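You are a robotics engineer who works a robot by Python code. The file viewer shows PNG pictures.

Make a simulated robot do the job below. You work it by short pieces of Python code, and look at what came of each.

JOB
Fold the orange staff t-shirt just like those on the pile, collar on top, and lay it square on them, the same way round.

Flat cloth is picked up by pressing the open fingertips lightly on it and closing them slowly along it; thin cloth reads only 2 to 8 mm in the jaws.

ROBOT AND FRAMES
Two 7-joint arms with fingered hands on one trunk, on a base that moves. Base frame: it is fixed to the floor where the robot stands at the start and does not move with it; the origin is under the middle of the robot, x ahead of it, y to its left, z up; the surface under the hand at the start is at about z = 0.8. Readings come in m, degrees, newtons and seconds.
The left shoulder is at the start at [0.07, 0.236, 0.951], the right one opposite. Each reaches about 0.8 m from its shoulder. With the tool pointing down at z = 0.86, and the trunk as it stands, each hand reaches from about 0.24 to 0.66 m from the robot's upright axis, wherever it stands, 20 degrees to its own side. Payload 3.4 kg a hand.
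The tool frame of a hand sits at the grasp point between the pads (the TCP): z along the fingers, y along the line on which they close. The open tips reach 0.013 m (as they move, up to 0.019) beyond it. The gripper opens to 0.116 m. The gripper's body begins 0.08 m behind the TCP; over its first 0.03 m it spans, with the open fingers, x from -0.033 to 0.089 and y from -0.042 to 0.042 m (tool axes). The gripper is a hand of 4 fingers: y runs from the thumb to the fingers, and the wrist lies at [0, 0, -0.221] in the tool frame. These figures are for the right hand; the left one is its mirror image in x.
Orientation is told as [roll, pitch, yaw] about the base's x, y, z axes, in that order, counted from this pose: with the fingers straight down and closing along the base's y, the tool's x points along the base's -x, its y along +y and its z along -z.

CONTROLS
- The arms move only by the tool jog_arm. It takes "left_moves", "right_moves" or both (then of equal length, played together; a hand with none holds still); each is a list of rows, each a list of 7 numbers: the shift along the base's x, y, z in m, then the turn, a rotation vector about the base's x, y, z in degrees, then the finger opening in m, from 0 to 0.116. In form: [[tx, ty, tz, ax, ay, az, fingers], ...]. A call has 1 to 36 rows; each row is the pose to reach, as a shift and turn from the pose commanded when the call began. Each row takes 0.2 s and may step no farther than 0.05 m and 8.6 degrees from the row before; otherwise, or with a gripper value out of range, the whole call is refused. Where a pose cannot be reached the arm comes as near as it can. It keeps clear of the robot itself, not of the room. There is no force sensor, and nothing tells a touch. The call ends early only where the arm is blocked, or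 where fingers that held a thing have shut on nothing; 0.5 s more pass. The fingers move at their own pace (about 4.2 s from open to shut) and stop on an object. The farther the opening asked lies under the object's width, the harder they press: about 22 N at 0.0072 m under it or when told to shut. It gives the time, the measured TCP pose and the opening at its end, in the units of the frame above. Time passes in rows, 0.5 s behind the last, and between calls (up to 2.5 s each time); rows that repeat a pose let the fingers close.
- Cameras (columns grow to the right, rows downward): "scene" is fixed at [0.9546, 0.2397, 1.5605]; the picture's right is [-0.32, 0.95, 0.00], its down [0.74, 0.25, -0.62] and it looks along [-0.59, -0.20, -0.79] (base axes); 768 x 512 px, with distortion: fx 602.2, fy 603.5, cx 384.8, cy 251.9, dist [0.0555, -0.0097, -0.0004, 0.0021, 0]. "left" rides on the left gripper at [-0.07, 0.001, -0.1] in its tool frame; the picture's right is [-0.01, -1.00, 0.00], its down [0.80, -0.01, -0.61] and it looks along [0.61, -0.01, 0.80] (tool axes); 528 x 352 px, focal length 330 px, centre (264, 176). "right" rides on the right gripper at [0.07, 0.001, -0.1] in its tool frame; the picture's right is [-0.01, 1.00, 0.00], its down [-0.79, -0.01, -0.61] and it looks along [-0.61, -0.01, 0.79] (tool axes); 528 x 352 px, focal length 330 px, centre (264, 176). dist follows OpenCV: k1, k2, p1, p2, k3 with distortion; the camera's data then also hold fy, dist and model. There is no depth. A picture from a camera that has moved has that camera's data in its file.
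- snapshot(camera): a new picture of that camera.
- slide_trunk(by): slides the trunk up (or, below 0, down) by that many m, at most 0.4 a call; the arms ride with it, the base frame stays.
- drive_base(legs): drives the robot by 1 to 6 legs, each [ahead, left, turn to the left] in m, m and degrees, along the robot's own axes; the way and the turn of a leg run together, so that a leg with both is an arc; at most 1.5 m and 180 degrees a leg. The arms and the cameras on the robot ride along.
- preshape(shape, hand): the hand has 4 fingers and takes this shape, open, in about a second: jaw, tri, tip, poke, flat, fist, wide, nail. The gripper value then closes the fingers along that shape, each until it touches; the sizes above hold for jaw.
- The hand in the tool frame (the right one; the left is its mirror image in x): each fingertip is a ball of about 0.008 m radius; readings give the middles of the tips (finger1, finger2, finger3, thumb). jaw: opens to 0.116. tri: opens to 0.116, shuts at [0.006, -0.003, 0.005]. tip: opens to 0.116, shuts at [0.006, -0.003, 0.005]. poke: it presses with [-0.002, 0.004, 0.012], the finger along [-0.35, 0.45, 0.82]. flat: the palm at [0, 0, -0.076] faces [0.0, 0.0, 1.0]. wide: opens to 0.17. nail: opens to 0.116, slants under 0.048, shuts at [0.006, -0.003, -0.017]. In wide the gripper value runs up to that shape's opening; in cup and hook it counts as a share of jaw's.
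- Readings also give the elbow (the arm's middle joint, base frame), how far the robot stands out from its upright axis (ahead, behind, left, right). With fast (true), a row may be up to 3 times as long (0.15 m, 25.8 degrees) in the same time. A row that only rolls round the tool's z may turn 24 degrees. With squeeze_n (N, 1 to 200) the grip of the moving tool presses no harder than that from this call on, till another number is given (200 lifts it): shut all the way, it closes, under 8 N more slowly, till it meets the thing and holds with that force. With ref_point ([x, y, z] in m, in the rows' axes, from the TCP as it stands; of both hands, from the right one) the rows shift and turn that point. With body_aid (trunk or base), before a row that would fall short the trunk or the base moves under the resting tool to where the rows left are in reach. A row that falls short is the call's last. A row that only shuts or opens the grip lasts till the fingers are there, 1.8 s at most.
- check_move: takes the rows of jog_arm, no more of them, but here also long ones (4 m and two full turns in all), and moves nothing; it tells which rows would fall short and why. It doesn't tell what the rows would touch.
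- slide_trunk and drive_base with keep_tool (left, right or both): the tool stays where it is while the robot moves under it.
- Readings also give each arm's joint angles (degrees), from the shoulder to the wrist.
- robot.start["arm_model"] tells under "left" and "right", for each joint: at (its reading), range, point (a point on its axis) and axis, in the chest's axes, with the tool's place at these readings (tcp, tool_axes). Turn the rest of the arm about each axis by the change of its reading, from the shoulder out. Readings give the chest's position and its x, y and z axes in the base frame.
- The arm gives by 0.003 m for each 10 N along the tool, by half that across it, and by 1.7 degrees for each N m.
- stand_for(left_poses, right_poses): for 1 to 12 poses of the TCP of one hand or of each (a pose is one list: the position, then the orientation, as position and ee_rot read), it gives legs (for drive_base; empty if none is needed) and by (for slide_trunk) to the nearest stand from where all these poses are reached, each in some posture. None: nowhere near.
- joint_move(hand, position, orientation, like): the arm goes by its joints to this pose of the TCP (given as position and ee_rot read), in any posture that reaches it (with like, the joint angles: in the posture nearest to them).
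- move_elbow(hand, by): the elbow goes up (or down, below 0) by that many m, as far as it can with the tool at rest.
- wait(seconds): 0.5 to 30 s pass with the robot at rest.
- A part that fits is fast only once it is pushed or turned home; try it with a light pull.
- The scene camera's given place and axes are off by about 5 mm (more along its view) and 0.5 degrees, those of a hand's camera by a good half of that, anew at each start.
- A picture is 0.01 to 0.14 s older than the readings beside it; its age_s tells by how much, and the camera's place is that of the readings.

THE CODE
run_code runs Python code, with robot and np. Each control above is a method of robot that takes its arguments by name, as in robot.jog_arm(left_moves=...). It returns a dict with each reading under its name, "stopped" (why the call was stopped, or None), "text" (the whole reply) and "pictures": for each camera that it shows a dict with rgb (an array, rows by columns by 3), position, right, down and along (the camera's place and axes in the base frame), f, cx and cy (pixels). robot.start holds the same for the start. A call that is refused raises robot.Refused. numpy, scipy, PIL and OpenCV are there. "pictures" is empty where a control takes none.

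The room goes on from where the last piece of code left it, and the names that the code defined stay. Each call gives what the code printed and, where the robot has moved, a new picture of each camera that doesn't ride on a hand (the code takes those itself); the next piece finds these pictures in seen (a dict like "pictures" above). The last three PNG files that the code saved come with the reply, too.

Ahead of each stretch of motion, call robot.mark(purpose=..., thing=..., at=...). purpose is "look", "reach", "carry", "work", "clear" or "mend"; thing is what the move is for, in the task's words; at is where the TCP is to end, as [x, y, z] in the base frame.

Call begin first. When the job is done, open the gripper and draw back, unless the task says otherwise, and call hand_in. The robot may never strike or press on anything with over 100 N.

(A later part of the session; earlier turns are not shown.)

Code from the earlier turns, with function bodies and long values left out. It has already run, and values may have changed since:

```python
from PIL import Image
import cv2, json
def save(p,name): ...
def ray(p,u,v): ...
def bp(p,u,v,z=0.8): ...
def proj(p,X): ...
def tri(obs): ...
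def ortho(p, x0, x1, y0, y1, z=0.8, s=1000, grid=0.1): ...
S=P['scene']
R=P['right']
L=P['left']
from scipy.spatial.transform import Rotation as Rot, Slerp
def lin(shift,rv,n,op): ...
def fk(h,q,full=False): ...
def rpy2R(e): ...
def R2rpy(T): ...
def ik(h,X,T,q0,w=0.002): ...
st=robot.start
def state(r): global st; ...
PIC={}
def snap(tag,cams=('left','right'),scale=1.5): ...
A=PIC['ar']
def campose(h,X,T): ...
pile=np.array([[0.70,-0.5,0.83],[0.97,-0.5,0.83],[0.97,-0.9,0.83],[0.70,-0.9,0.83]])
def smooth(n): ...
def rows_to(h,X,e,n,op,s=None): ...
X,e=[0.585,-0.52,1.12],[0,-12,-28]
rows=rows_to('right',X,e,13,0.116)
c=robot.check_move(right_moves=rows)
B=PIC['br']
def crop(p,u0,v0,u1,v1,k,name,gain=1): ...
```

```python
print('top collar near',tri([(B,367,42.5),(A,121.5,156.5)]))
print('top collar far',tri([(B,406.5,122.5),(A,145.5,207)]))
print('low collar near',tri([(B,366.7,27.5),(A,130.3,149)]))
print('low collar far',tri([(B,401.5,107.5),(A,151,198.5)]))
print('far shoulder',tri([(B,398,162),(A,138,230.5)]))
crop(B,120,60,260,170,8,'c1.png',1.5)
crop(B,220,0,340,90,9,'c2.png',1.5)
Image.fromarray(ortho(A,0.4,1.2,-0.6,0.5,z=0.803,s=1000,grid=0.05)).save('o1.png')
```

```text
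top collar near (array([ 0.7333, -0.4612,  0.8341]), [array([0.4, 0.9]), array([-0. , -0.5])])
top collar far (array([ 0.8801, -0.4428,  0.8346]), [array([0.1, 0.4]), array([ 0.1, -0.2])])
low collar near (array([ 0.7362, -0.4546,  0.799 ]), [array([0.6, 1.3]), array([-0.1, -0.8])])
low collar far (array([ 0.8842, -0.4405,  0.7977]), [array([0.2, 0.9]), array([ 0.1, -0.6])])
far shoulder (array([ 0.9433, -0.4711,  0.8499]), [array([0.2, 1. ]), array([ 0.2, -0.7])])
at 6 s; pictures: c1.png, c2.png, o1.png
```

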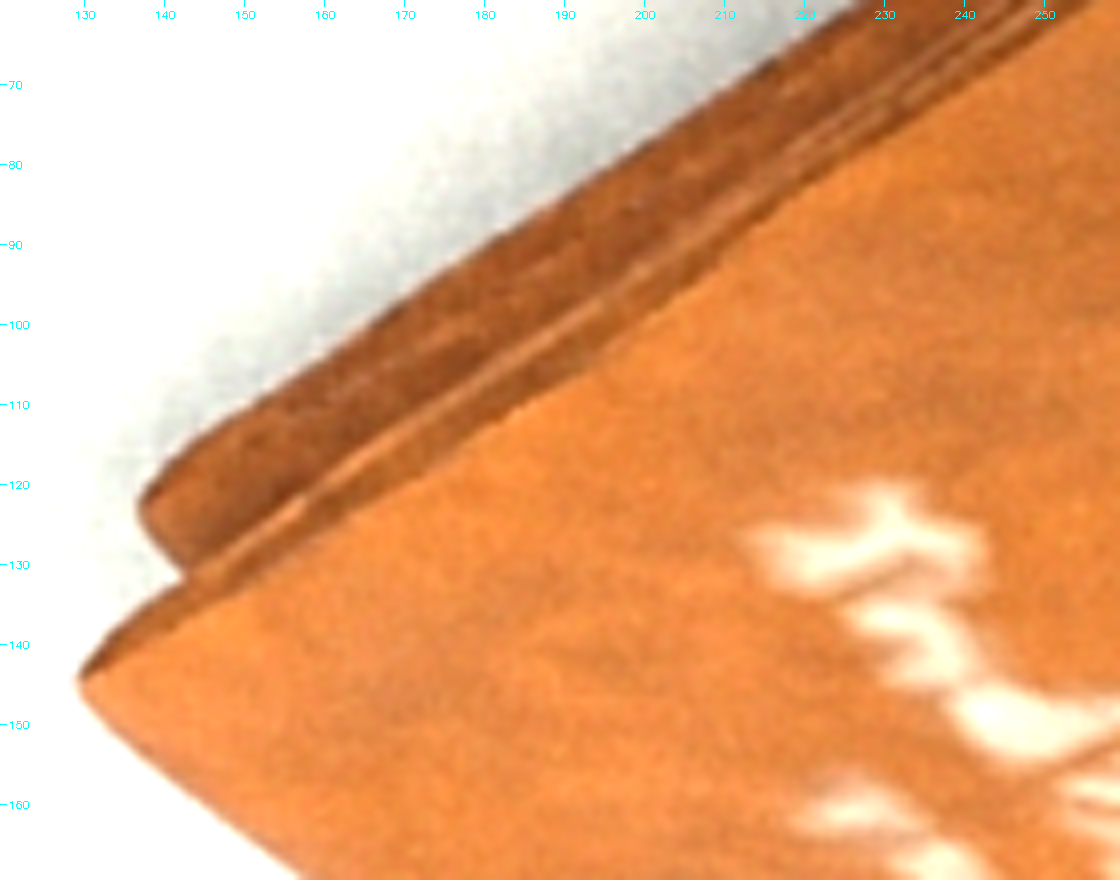

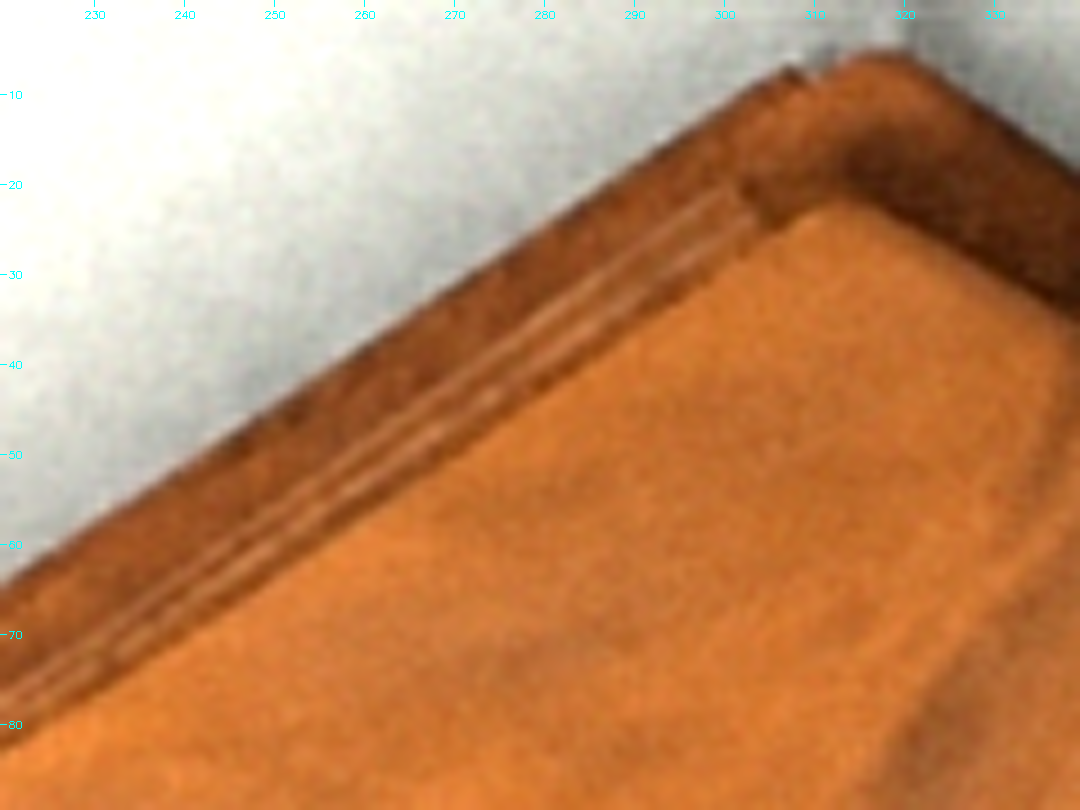

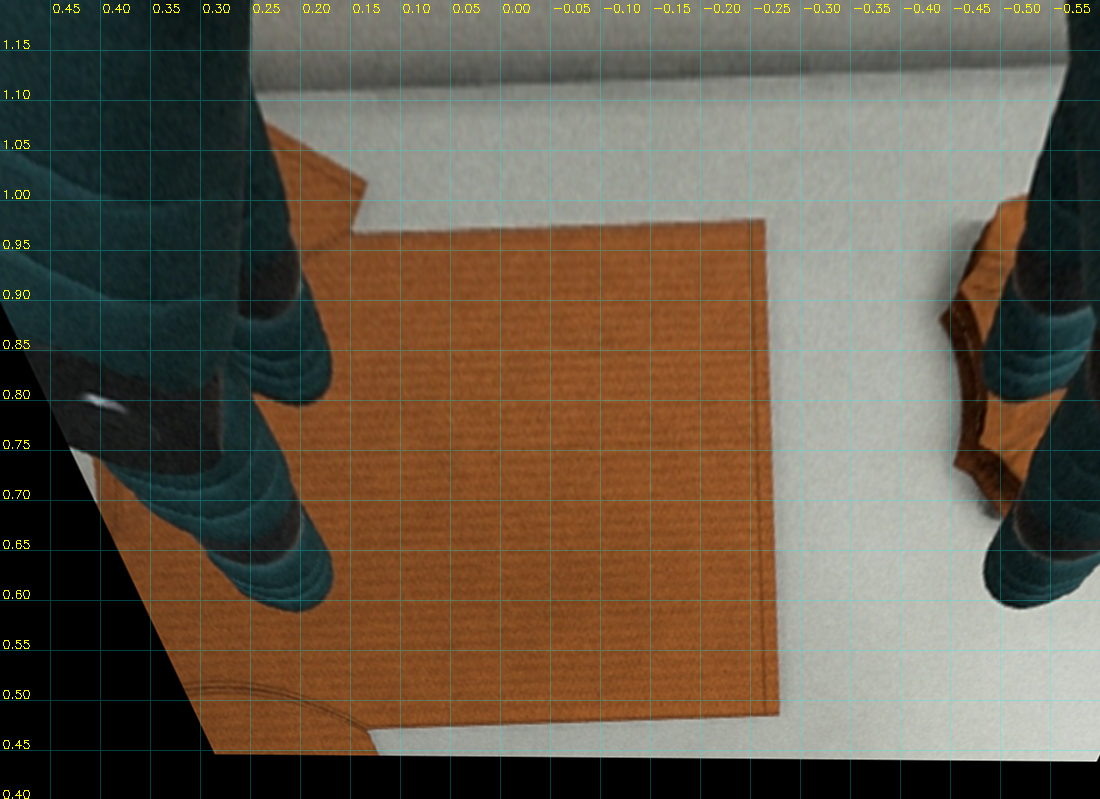

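```python
AL=PIC['al']
print('col L',tri([(L,302,114),(AL,297,88)]))
print('col R',tri([(L,369,114),(AL,356,88)]))
print('estop',tri([(L,301,48),(AL,295.7,30)]))
print('led',tri([(L,387.5,48.5),(AL,369.5,30.5)]))
S2=seen['scene']
# column front edges in scene, assuming y=+-0.075
def bpy(p,u,v,y):
    o,d=ray(p,u,v); return o+d*(y-o[1])/d[1]
def bpx(p,u,v,x):
    o,d=ray(p,u,v); return o+d*(x-o[0])/d[0]
for x in [-0.05,-0.08,-0.1,-0.12]:
    print(x,bpx(S2,388,45,x),bpx(S2,388,220,x),bpx(S2,484,52,x),bpx(S2,463,235,x),'|',bpx(L,302,114,x),bpx(L,309,180,x),bpx(L,369,114,x),bpx(L,396,165,x))
print('chest led',tri([(S,384,100),(S,384,100.1)]) if 0 else '')
for x in [0.08,0.1,0.12,0.14]: print(x,bpx(S,420,143,x),bpx(S2,430,47,x))
crop(S,300,0,540,260,4,'c1.png',1.6)
crop(L,250,0,528,260,4,'c2.png',1.2)
```

```text
col L (array([-0.0464,  0.1098,  0.2833]), [array([ 0.1, -0. ]), array([-0.1,  0. ])])
col R (array([-0.0542, -0.1033,  0.2619]), [array([ 0.6, -0.3]), array([-0.5,  0.3])])
estop (array([0.1327, 0.1222, 0.2292]), [array([ 0., -0.]), array([-0., -0.])])
led (array([ 0.1349, -0.1223,  0.2339]), [array([-0. ,  0.1]), array([ 0. , -0.1])])
-0.05 [-0.05   -0.0914  0.8748] [-0.05   -0.0888  0.3559] [-0.05    0.0979  0.8984] [-0.05    0.114   0.3711] | [-0.05    0.1093  0.2764] [-0.05    0.1239  0.605 ] [-0.05   -0.0977  0.2725] [-0.05   -0.0943  0.5434]
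-0.08 [-0.08   -0.1013  0.8543] [-0.08   -0.0986  0.32  ] [-0.08    0.0937  0.8786] [-0.08    0.1102  0.3356] | [-0.08    0.1013  0.2166] [-0.08    0.1169  0.5666] [-0.08   -0.1192  0.2125] [-0.08   -0.1155  0.501 ]
-0.1 [-0.1    -0.1079  0.8407] [-0.1    -0.1052  0.296 ] [-0.1     0.0909  0.8654] [-0.1     0.1077  0.312 ] | [-0.1     0.096   0.1768] [-0.1     0.1122  0.541 ] [-0.1    -0.1335  0.1724] [-0.1    -0.1297  0.4727]
-0.12 [-0.12   -0.1145  0.827 ] [-0.12   -0.1117  0.272 ] [-0.12    0.0881  0.8523] [-0.12    0.1052  0.2883] | [-0.12    0.0906  0.1369] [-0.12    0.1075  0.5154] [-0.12   -0.1478  0.1324] [-0.12   -0.1438  0.4444]
chest led 
0.08 [0.08   0.0186 0.7631] [0.08   0.0255 0.9749]
0.1 [0.1    0.0236 0.7814] [0.1    0.0304 0.9882]
0.12 [0.12   0.0287 0.7996] [0.12   0.0353 1.0016]
0.14 [0.14   0.0337 0.8178] [0.14   0.0402 1.015 ]
at 6 s; pictures: c1.png, c2.png
```

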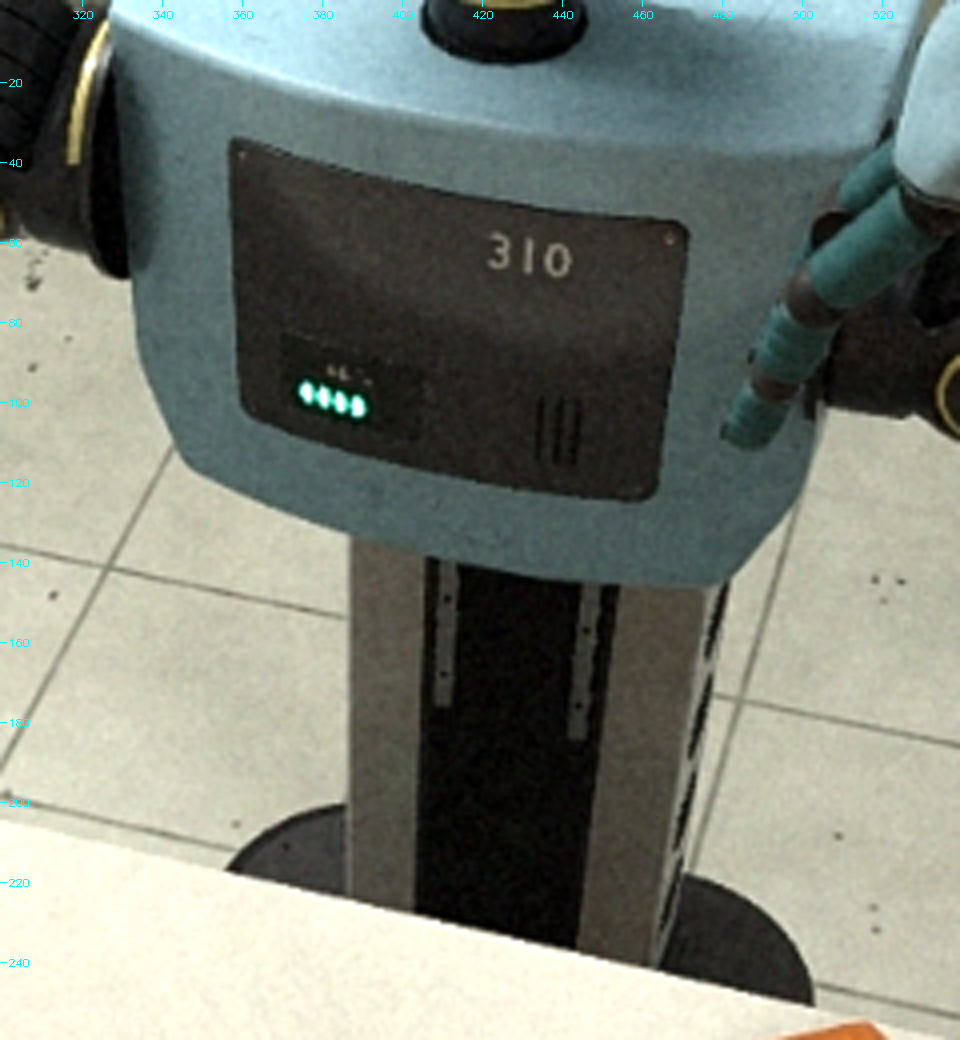

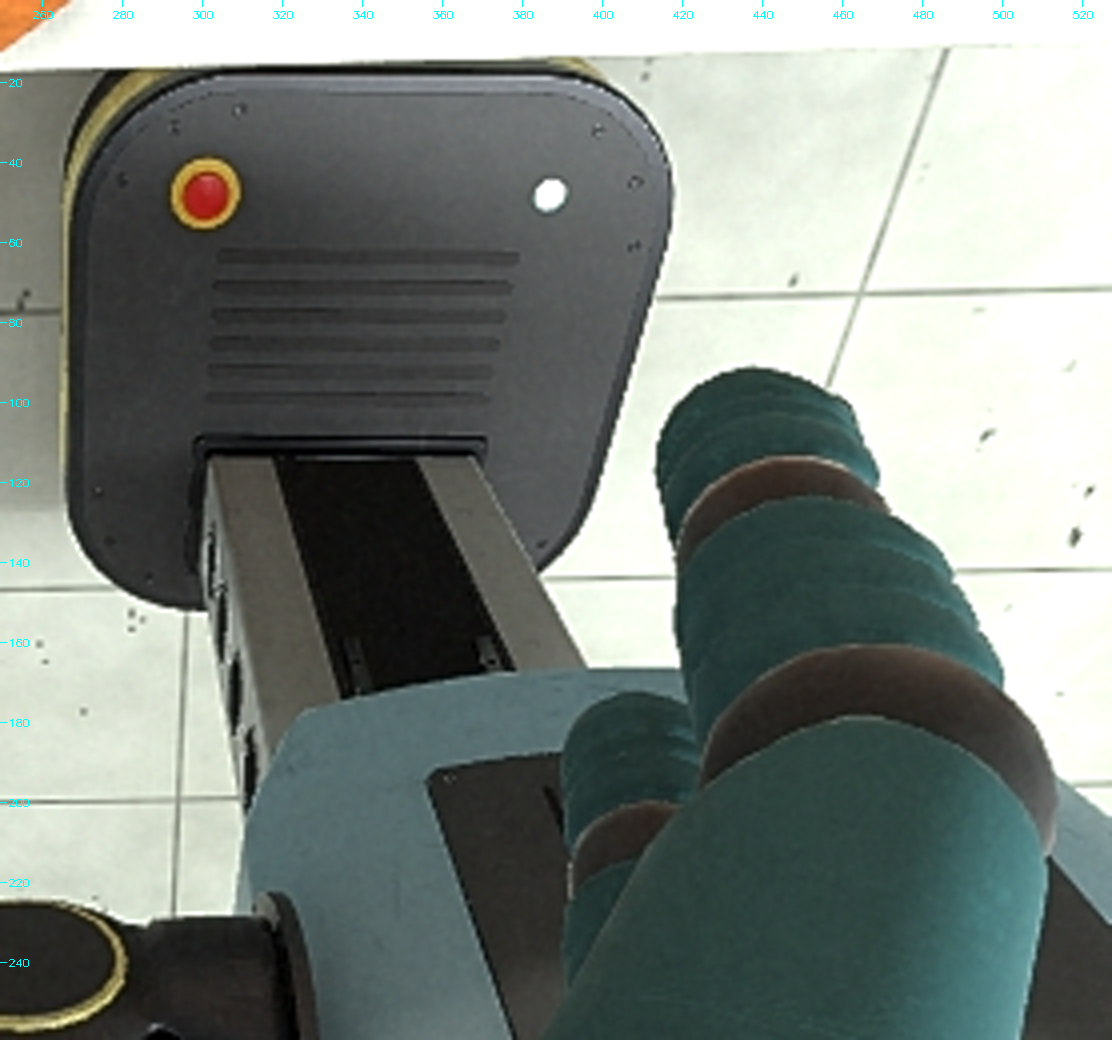

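```python
def unit(a): a=np.array(a,float); return a/np.linalg.norm(a)
def Rv(v): return Rot.from_rotvec(np.array(v,float),degrees=True).as_matrix()
CMD={}
def sync(hs=('left','right')):
    for h in hs: CMD[h]=(np.array(st[h+'_position'],float),rpy2R(st[h+'_ee_rot']),OPN[h])
OPN={'left':0.116,'right':0.116}
sync()
def torows(h,path):
    X0,T0,_=CMD[h]
    return [[float(a) for a in np.r_[X-X0,Rot.from_matrix(T@T0.T).as_rotvec(degrees=True),np.clip(o,0,0.116)]] for X,T,o in path]
def stepinfo(h,path):
    pp=[CMD[h]]+list(path)
    return max(np.linalg.norm(a[0]-b[0]) for a,b in zip(pp,pp[1:])),max(np.degrees(Rot.from_matrix(a[1]@b[1].T).magnitude()) for a,b in zip(pp,pp[1:]))
def seg(a,b,n,via=None,ts=None):
    sl=Slerp([0,1],Rot.from_matrix([a[1],b[1]])); out=[]
    for t in (smooth(n) if ts is None else ts):
        t=min(t,1)
        X=a[0]+(b[0]-a[0])*t if via is None else (1-t)**2*a[0]+2*t*(1-t)*np.array(via)+t*t*b[0]
        out.append((X,sl(t).as_matrix(),a[2]+(b[2]-a[2])*t))
    return out
def chk(left=None,right=None):
    kw={}
    for h,p in (('left',left),('right',right)):
        if p is not None: kw[h+'_moves']=torows(h,p); print(h,len(p),'max step %.3f m %.1f deg'%stepinfo(h,p))
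    c=robot.check_move(**kw); print(c['text']); return 'fall short' not in c['text']
def go(left=None,right=None,quiet=False,**k):
    global st
    kw={}
    for h,p in (('left',left),('right',right)):
        if p is not None: kw[h+'_moves']=torows(h,p)
    r=robot.jog_arm(**kw,**k); st=r
    for h,p in (('left',left),('right',right)):
        if p is not None: CMD[h]=p[-1]; OPN[h]=p[-1][2]
    if r['stopped']: print('STOPPED',r['stopped']); print(r['text'])
    if not quiet: brief()
    return r
def brief():
    for h in ('left','right'):
        print(h,'pos',st[h+'_position'],'err',np.round((np.array(st[h+'_position'])-CMD[h][0])*1000,1),'rot',st[h+'_ee_rot'],'open',st[h+'_opening'],'q',st[h+'_joint angles'],'elb',st[h+'_elbow'])
    print('t',st['time_s'],'base',st['robot x, y, heading'],'chest',st['chest position'])
def tips(h):
    return np.array(st[h+'_position'])+np.array(st[h+'_fingertips'])@rpy2R(st[h+'_ee_rot']).T
def pose(X,e,o): return (np.array(X,float),rpy2R(e) if np.ndim(e)==1 else e,o)
crop(S,400,240,600,400,5,'c1.png',1.2)
for uv in [(421.5,276.5),(519,256),(525,261),(426,305),(176,242)]: print(uv,bp(S,*uv,z=0.803))
print(tri([(S,521,256),(L,249,14)]))
gl=pose([0.385,0.235,0.87],[0,0,122],0.04); gr=pose([0.52,-0.243,0.87],[0,0,91.6],0.04)
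pl=seg(CMD['left'],gl,20); pr=seg(CMD['right'],gr,20)
chk(pl,pr)
def simq(h,path,chest,q=None,head=0,show=4):
    q=np.array(st[h+'_joint angles'] if q is None else q,float); Rz=Rv([0,0,head]).T
    for i,(X,T,o) in enumerate(path):
        q,e,a=ik(h,Rz@(X-np.array(chest)),Rz@T,q)
        if show and (i%show==show-1 or i==len(path)-1 or e>0.002): print(h,i,q.round(0),'%.3f %.1f'%(e,a),'elbow',(Rz.T@fk(h,q,True)[2][3]+chest).round(2))
    return q
ql=simq('left',pl,st['chest position']); qr=simq('right',pr,st['chest position'])
```

```text
(421.5, 276.5) [0.4166 0.119  0.803 ]
(519, 256) [0.3288 0.2541 0.803 ]
(525, 261) [0.3357 0.2649 0.803 ]
(426, 305) [0.4648 0.1402 0.803 ]
(176, 242) [ 0.4769 -0.2766  0.803 ]
(array([0.3346, 0.2517, 0.8108]), [array([-3.3, -0.7]), array([-4.9,  0.1])])
left 20 max step 0.028 m 7.9 deg
right 20 max step 0.025 m 7.8 deg
every row is in reach
left fingertips at the last pose, as now bent (base frame): [[0.318, 0.217, 0.865], [0.338, 0.185, 0.865], [0.45, 0.255, 0.865], [0.43, 0.287, 0.865]]
right fingertips at the last pose, as now bent (base frame): [[0.453, -0.263, 0.866], [0.452, -0.225, 0.866], [0.584, -0.221, 0.866], [0.585, -0.259, 0.866]]
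left 3 [ 170.   45. -131.  101.  -38.  106.  -30.] 0.000 0.0 elbow [0.13 0.41 1.35]
left 7 [ 170.   49. -141.  116.  -44.   91.   -0.] 0.000 0.0 elbow [0.13 0.43 1.34]
left 11 [ 159.   53. -147.  126.  -57.   76.   36.] 0.000 0.0 elbow [0.16 0.44 1.31]
left 15 [ 142.   54. -147.  127.  -74.   65.   70.] 0.000 0.0 elbow [0.2  0.45 1.27]
left 19 [ 130.   52. -147.  125.  -82.   58.   90.] 0.000 0.0 elbow [0.22 0.44 1.25]
right 3 [ 124.   51. -122.   53.  106.  -89.  -81.] 0.000 0.0 elbow [ 0.24 -0.43  1.25]
right 7 [ 122.   56. -122.   72.  105.  -83.  -95.] 0.000 0.0 elbow [ 0.23 -0.45  1.23]
right 11 [ 116.   55. -121.   84.  105.  -77. -113.] 0.000 0.0 elbow [ 0.24 -0.45  1.22]
right 15 [ 109.   49. -121.   88.  103.  -72. -131.] 0.000 0.0 elbow [ 0.26 -0.43  1.2 ]
right 19 [ 105.   43. -121.   89.  102.  -70. -141.] 0.000 0.0 elbow [ 0.28 -0.41  1.19]
at 6 s; pictures: scene, c1.png
```

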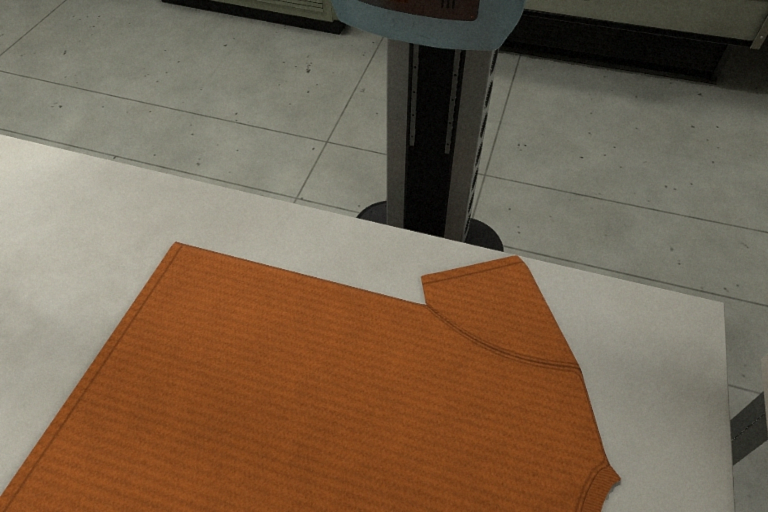

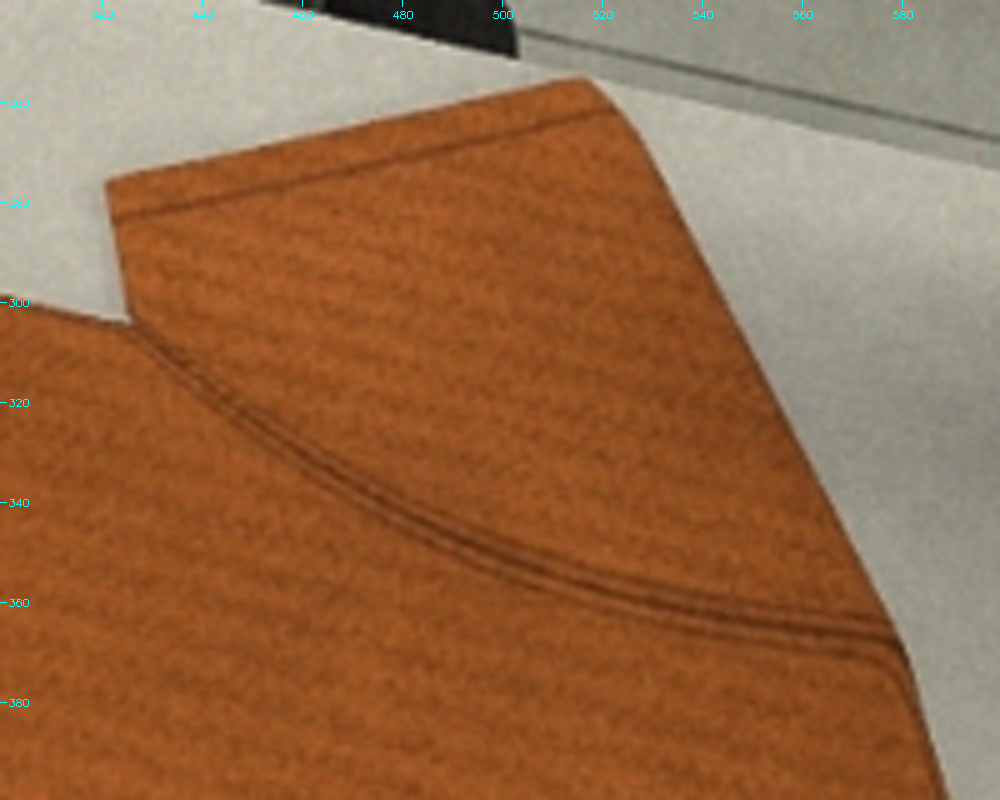

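```python
gl=pose([0.394,0.228,0.86],[0,0,122.8],0.04); gr=pose([0.52,-0.243,0.86],[0,0,91.6],0.04)
pl=seg(CMD['left'],gl,20); pr=seg(CMD['right'],gr,20)
if chk(pl,pr):
    robot.mark(purpose="reach",thing="near sleeve and near hem corner of the orange t-shirt",at=[0.394,0.228,0.812])
    go(pl,pr)
    print(st['left_fingertips'],st['right_fingertips'])
    snap('c',scale=2)
```

```text
left 20 max step 0.029 m 8.0 deg
right 20 max step 0.025 m 7.8 deg
every row is in reach
left fingertips at the last pose, as now bent (base frame): [[0.327, 0.209, 0.855], [0.348, 0.177, 0.855], [0.459, 0.248, 0.855], [0.438, 0.28, 0.855]]
right fingertips at the last pose, as now bent (base frame): [[0.453, -0.263, 0.856], [0.452, -0.225, 0.856], [0.584, -0.221, 0.856], [0.585, -0.259, 0.856]]
left pos [0.3928, 0.2282, 0.86] err [-1.2  0.2  0. ] rot [-0.2, -0.3, 122.9] open 0.0397 q [109.0, 59.9, -124.4, 123.0, -92.0, 70.2, 93.5] elb [0.224, 0.461, 1.187]
right pos [0.5193, -0.2422, 0.8605] err [-0.7  0.8  0.5] rot [-0.1, -0.3, 91.6] open 0.0398 q [104.6, 43.5, -122.4, 89.3, 101.7, -68.0, -141.0] elb [0.282, -0.407, 1.19]
t 11.6 base [0.0036, -0.0024, -0.1] chest [0.0032, 0.0001, 1.1508]
[[-0.0191, 0.0289, 0.0048], [0.0191, 0.0274, 0.0048], [0.0191, -0.0282, 0.0048], [-0.0186, -0.028, 0.005]] [[0.0183, 0.0278, 0.0043], [-0.0198, 0.0279, 0.0051], [-0.0186, -0.0275, 0.0045], [0.0186, -0.0277, 0.0039]]
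at 12 s; pictures: scene, c_left.png, c_right.png
```

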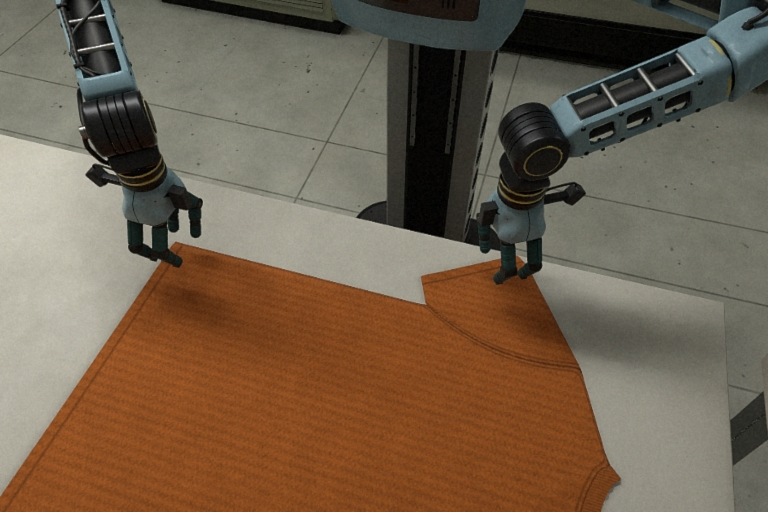

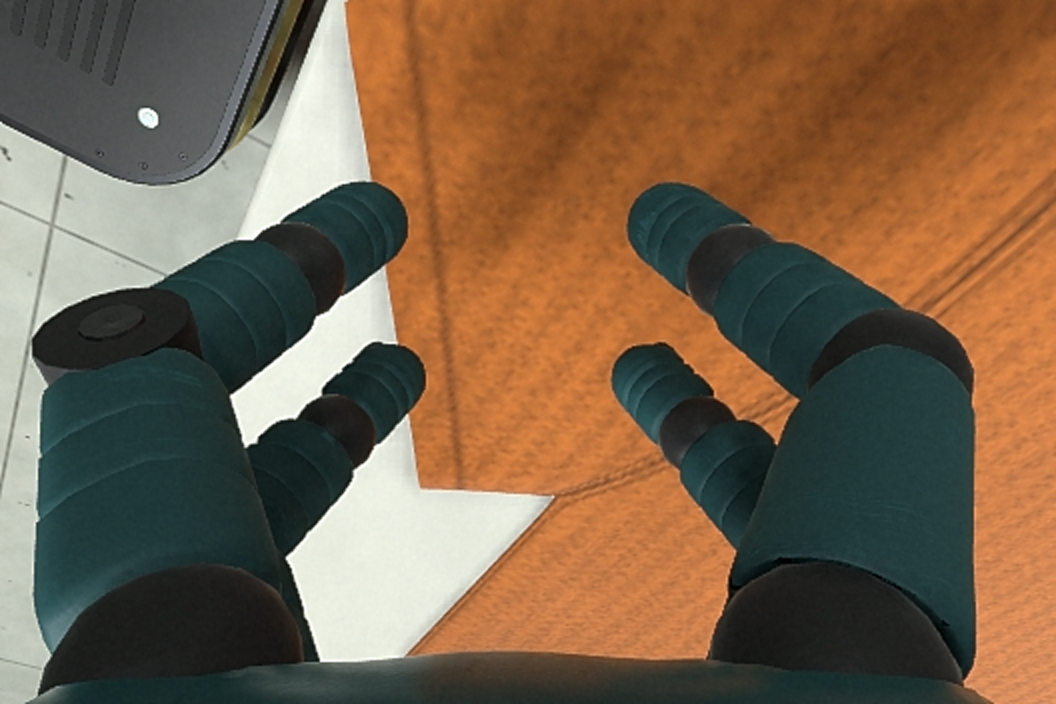

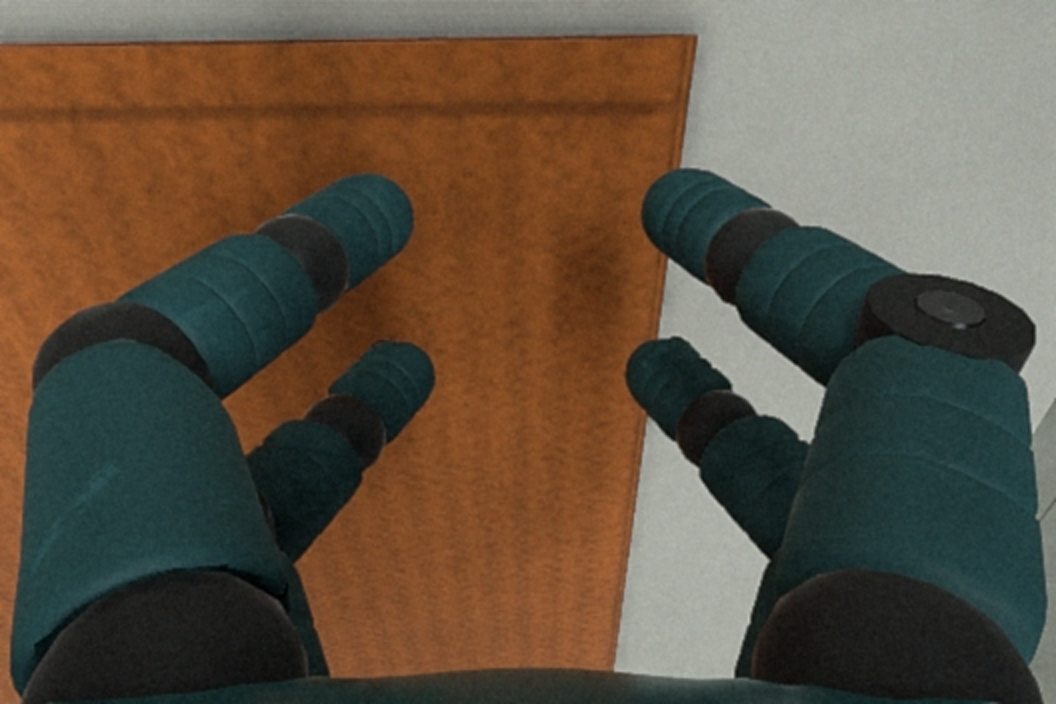

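```python
CL,CR=PIC['cl'],PIC['cr']
print('hem',tri([(CR,348,17.5),(R,167.5,66),(A,194,28)]))
print('pit',tri([(CL,277.5,247.5),(R,497,51),(A,431,17)]))
print('pit',tri([(CL,277.5,247.5),(S,426,304)]))
print('cuff',tri([(CL,210,244),(S,421,276)]))
for z in (0.8,0.805):
    print(z,'R',bp(CR,348,17.5,z),bp(CR,0,22,z),bp(CR,307,335,z))
    print(z,'L',bp(CL,173,2,z),bp(CL,210,244,z),bp(CL,277.5,247.5,z),'edge',bp(CL,163,0,z),bp(CL,120,115,z))
for h,p in (('left',CL),('right',CR)): print(tips(h), proj(p,tips(h))[0]*2)
Image.fromarray(ortho(CL,0.28,0.55,0.05,0.35,z=0.803,s=2500,grid=0.02)).save('o1.png')
Image.fromarray(ortho(CR,0.42,0.65,-0.32,-0.05,z=0.803,s=2500,grid=0.02)).save('o2.png')
```

```text
hem (array([ 0.4845, -0.2778,  0.8037]), [array([-3.6,  3.3]), array([-0.6,  0.1]), array([-0.5, -0.8])])
pit (array([0.4703, 0.135 , 0.7984]), [array([3.7, 2. ]), array([-1.1, -0.5]), array([ 0.5, -1.5])])
pit (array([0.4633, 0.1398, 0.8032]), [array([-0.1,  0.1]), array([0., 0.])])
cuff (array([0.4196, 0.1195, 0.8068]), [array([-1.5,  0.9]), array([0.3, 0.6])])
0.8 R [ 0.4823 -0.2784  0.8   ] [ 0.6387 -0.2734  0.8   ] [0.4726 0.006  0.8   ]
0.8 L [0.3369 0.2429 0.8   ] [0.4229 0.1136 0.8   ] [0.4656 0.1369 0.8   ] edge [0.333  0.2413 0.8   ] [0.3356 0.1779 0.8   ]
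0.805 R [ 0.4835 -0.2794  0.805 ] [ 0.635  -0.2746  0.805 ] [ 0.4741 -0.004   0.805 ]
0.805 L [0.3375 0.2443 0.805 ] [0.4208 0.119  0.805 ] [0.4621 0.1416 0.805 ] edge [0.3337 0.2427 0.805 ] [0.3362 0.1813 0.805 ]
[[0.3582 0.2286 0.8552]
 [0.3802 0.1973 0.855 ]
 [0.4269 0.2275 0.8552]
 [0.4062 0.2591 0.8552]] [[357.2013 217.9909]
 [392.0584 388.1499]
 [661.6036 389.8163]
 [689.2651 222.7275]]
[[ 0.492  -0.2612  0.8561]
 [ 0.4909 -0.2232  0.8555]
 [ 0.5463 -0.2228  0.8561]
 [ 0.5475 -0.26    0.8566]] [[687.5598 217.1416]
 [661.9845 384.3822]
 [393.9051 383.5482]
 [363.4241 219.1471]]
at 12 s; pictures: o1.png, o2.png
```

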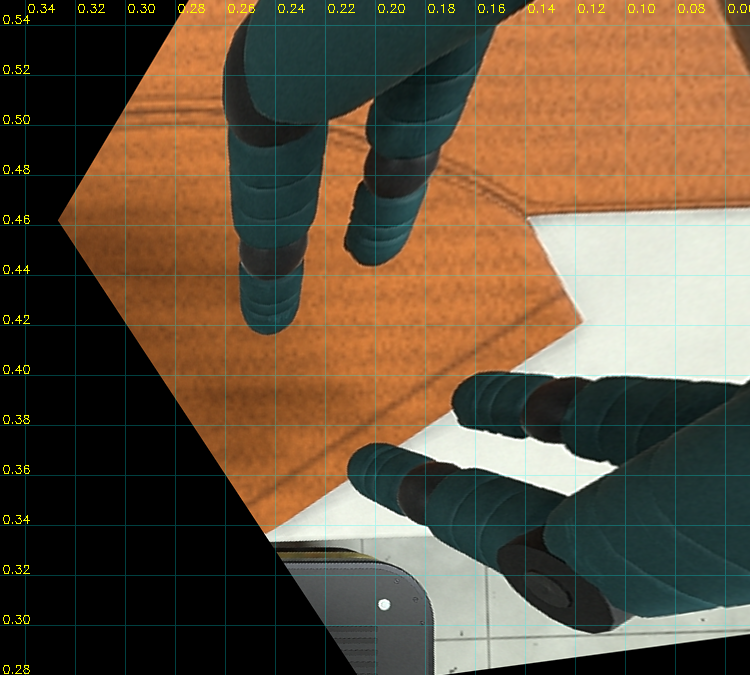

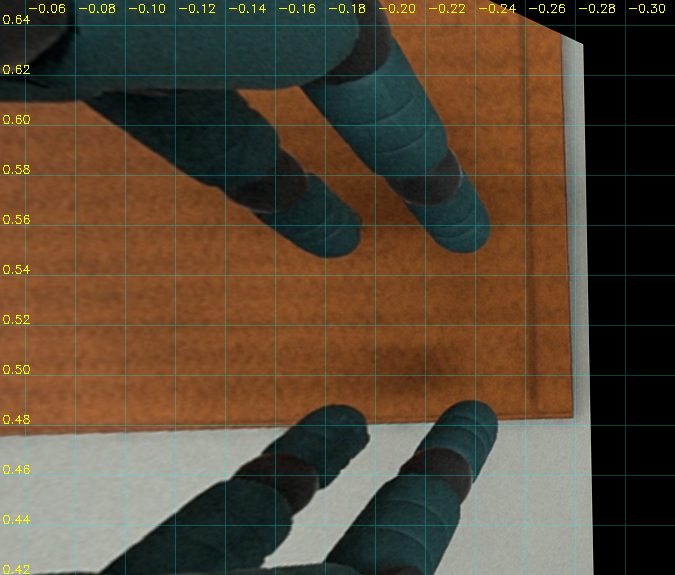

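```python
gl=pose([0.395,0.229,0.8135],[0,0,122.8],0.04); gr=pose([0.5205,-0.245,0.8135],[0,0,91.6],0.04)
ts=[0.3,0.6,0.8,0.92,1,1]
go(seg(CMD['left'],gl,6,ts=ts),seg(CMD['right'],gr,6,ts=ts))
print(tips('left'),tips('right')); print(st['left_fingertips'],st['right_fingertips'])
snap('d',scale=2)
```

```text
left pos [0.3937, 0.2294, 0.8156] err [-1.3  0.4  2.1] rot [0.0, 0.1, 122.9] open 0.0397 q [99.4, 58.8, -122.7, 119.6, -98.4, 66.1, 94.0] elb [0.233, 0.457, 1.164]
right pos [0.5192, -0.2443, 0.8158] err [-1.3  0.7  2.3] rot [-0.1, -0.3, 91.6] open 0.04 q [98.5, 41.9, -123.0, 86.2, 99.1, -63.1, -141.3] elb [0.289, -0.401, 1.17]
t 12.9 base [0.0036, -0.0024, -0.1] chest [0.0026, 0.0001, 1.1529]
[[0.3591 0.2297 0.8108]
 [0.3811 0.1985 0.8108]
 [0.4278 0.2287 0.8108]
 [0.4071 0.2602 0.8106]] [[ 0.4919 -0.2633  0.8114]
 [ 0.4908 -0.2253  0.8108]
 [ 0.5462 -0.2249  0.8114]
 [ 0.5474 -0.2621  0.8119]]
[[-0.0191, 0.0289, 0.0048], [0.0191, 0.0274, 0.0048], [0.0191, -0.0282, 0.0048], [-0.0186, -0.028, 0.005]] [[0.0183, 0.0278, 0.0043], [-0.0198, 0.0279, 0.0051], [-0.0186, -0.0275, 0.0045], [0.0186, -0.0277, 0.0039]]
at 13 s; pictures: scene, d_left.png, d_right.png
```

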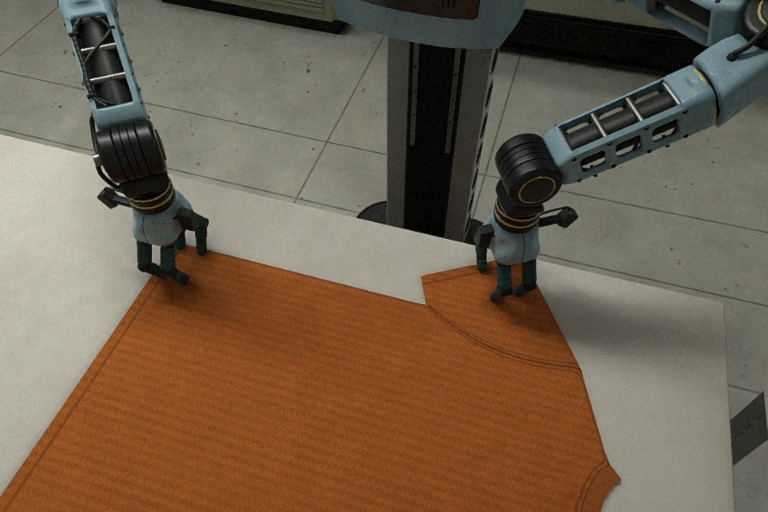

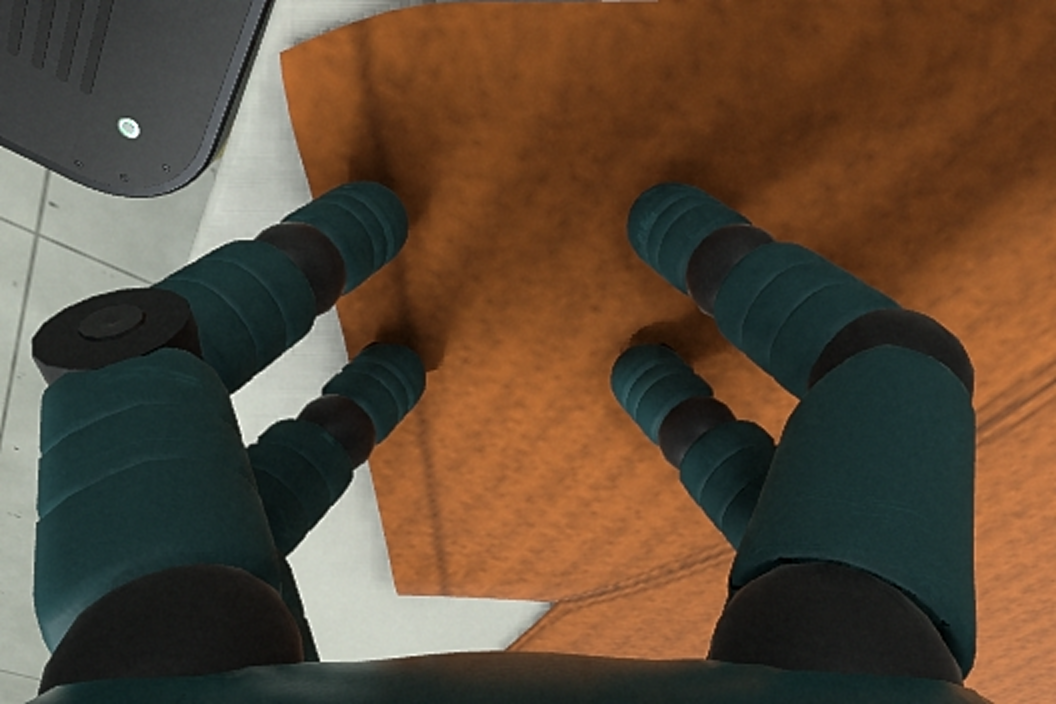

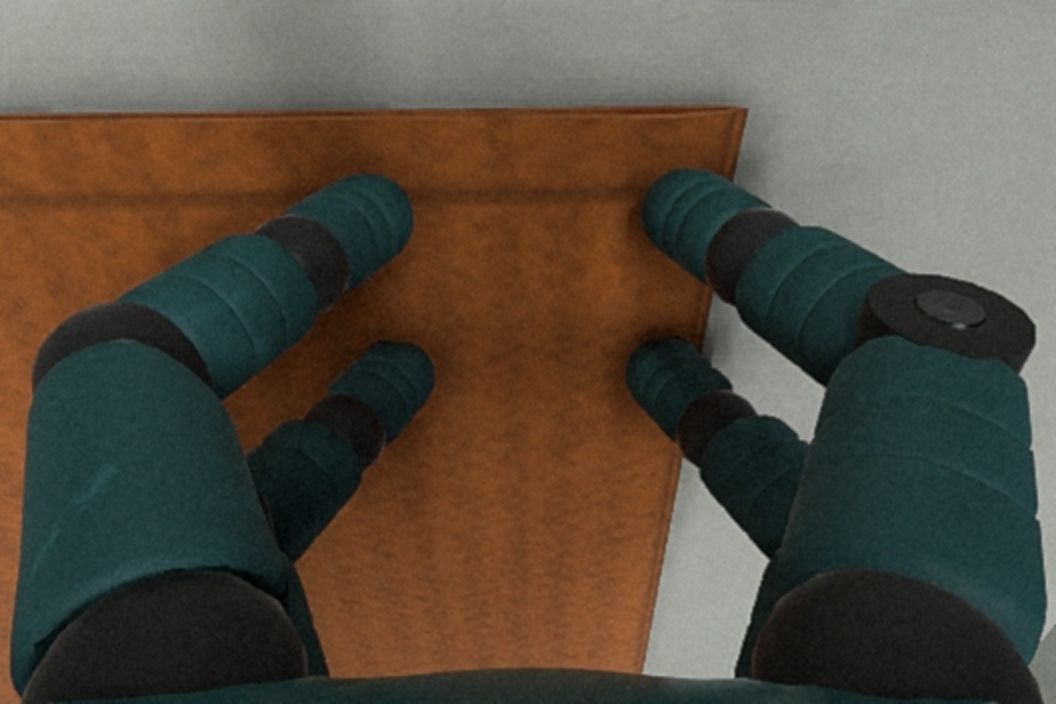

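```python
def closing(h,dz=-0.0005,step=0.004,shift=(0,0,0)):
    X,T,o=CMD[h]; n=int(np.ceil(o/step)); out=[]
    for i in range(1,n+1): out.append((X+np.array([0,0,dz])*min(1,i/2)+np.array(shift)*i/n,T,o*(1-i/n)))
    return out+[out[-1]]*2
robot.mark(purpose="work",thing="pinch the near edge of the orange t-shirt",at=[0.395,0.229,0.813])
go(closing('left'),closing('right'))
print(tips('left'),tips('right'))
snap('e',scale=2)
```

```text
left pos [0.3943, 0.2294, 0.8147] err [-0.7  0.4  1.7] rot [0.0, 0.1, 122.9] open 0.0114 q [99.3, 58.7, -122.7, 119.4, -98.5, 65.9, 94.0] elb [0.233, 0.457, 1.164]
right pos [0.5192, -0.2438, 0.8144] err [-1.3  1.2  1.4] rot [-0.1, -0.3, 91.6] open 0.0128 q [98.4, 41.8, -123.0, 86.1, 99.0, -63.0, -141.2] elb [0.29, -0.4, 1.169]
t 16.6 base [0.0036, -0.0024, -0.1] chest [0.0028, 0.0, 1.1527]
[[0.3781 0.2415 0.8122]
 [0.4006 0.2108 0.8135]
 [0.4085 0.2163 0.8131]
 [0.3927 0.2511 0.8113]] [[ 0.5138 -0.2626  0.8127]
 [ 0.5104 -0.2249  0.8125]
 [ 0.5271 -0.2247  0.8133]
 [ 0.5293 -0.2629  0.813 ]]
at 17 s; pictures: scene, e_left.png, e_right.png
```

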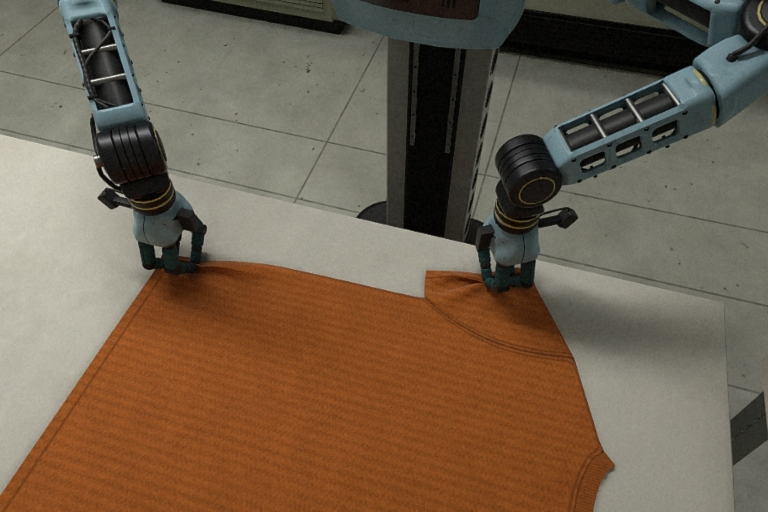

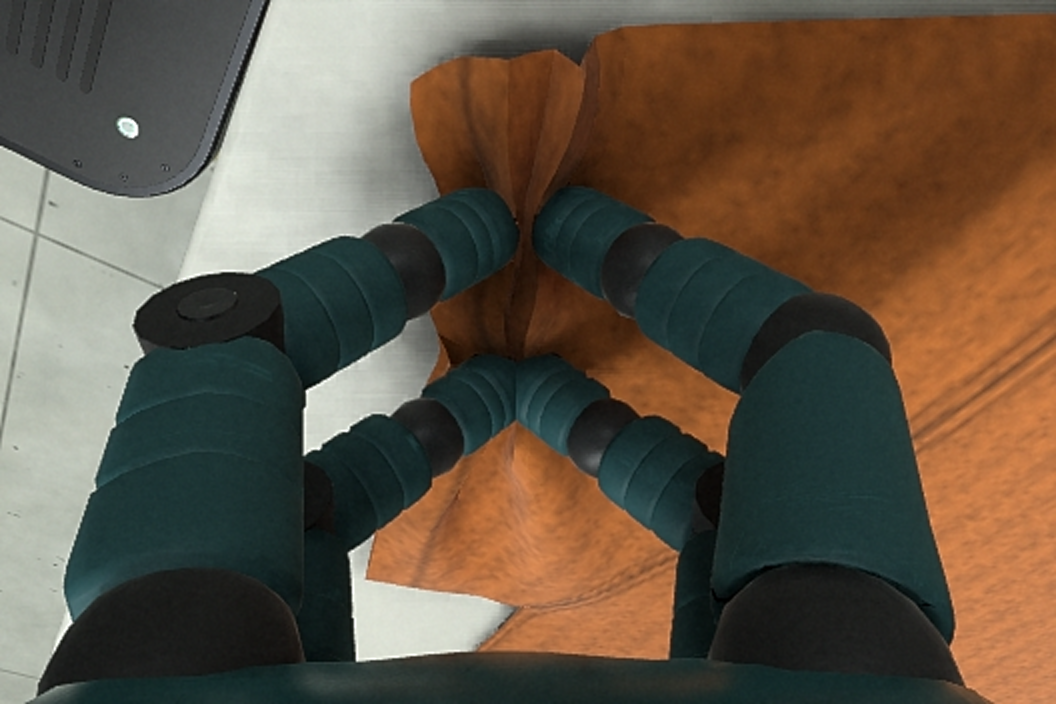

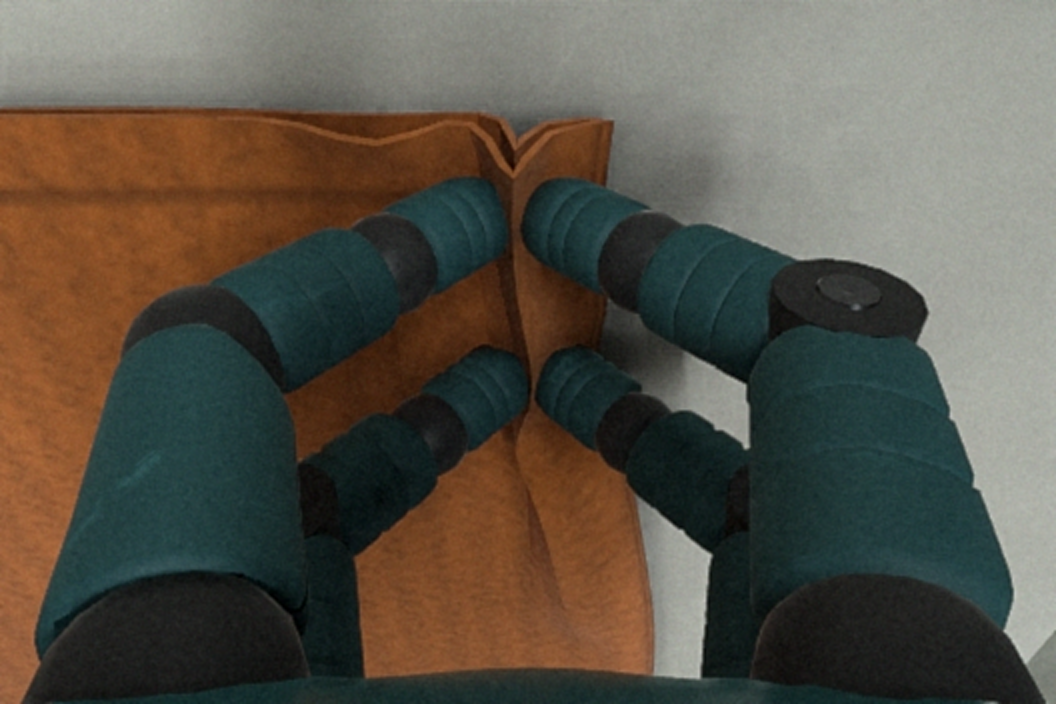

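```python
eu=np.array([np.cos(np.radians(1.6)),np.sin(np.radians(1.6)),0]); ev=np.array([-eu[1],eu[0],0]); ez=np.array([0,0,1.])
XL,TL,_=CMD['left']; XR,TR,_=CMD['right']
gl=(XL-0.105*eu+0.02*ez,Rv(ev*12)@TL,0); gr=(XR-0.105*eu+0.02*ez,TR,0)
pl=seg(CMD['left'],gl,12,via=XL-0.02*eu+0.025*ez); pr=seg(CMD['right'],gr,12,via=XR-0.02*eu+0.025*ez)
if chk(pl,pr):
    robot.mark(purpose="work",thing="draw the orange t-shirt nearer before folding its near side",at=list(gl[0]))
    go(pl,pr); snap('f',scale=2)
```

```text
left 12 max step 0.013 m 1.3 deg
right 12 max step 0.013 m 0.0 deg
every row is in reach
left fingertips at the last pose, as now bent (base frame): [[0.273, 0.239, 0.835], [0.295, 0.208, 0.831], [0.303, 0.213, 0.829], [0.286, 0.248, 0.831]]
right fingertips at the last pose, as now bent (base frame): [[0.409, -0.266, 0.832], [0.406, -0.228, 0.832], [0.422, -0.228, 0.832], [0.425, -0.266, 0.832]]
left pos [0.2894, 0.2269, 0.834] err [-0.6  0.8  1. ] rot [10.3, -6.5, 122.5] open 0.011 q [102.6, 66.6, -125.1, 133.5, -91.4, 74.5, 97.1] elb [0.201, 0.478, 1.163]
right pos [0.4148, -0.2466, 0.834] err [-0.7  1.3  1. ] rot [-0.1, -0.3, 91.6] open 0.0126 q [102.9, 60.1, -122.4, 116.1, 86.4, -67.9, -126.7] elb [0.227, -0.461, 1.171]
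t 19.5 base [0.0036, -0.0024, -0.1] chest [0.0026, -0.0001, 1.1505]
at 20 s; pictures: scene, f_left.png, f_right.png
```

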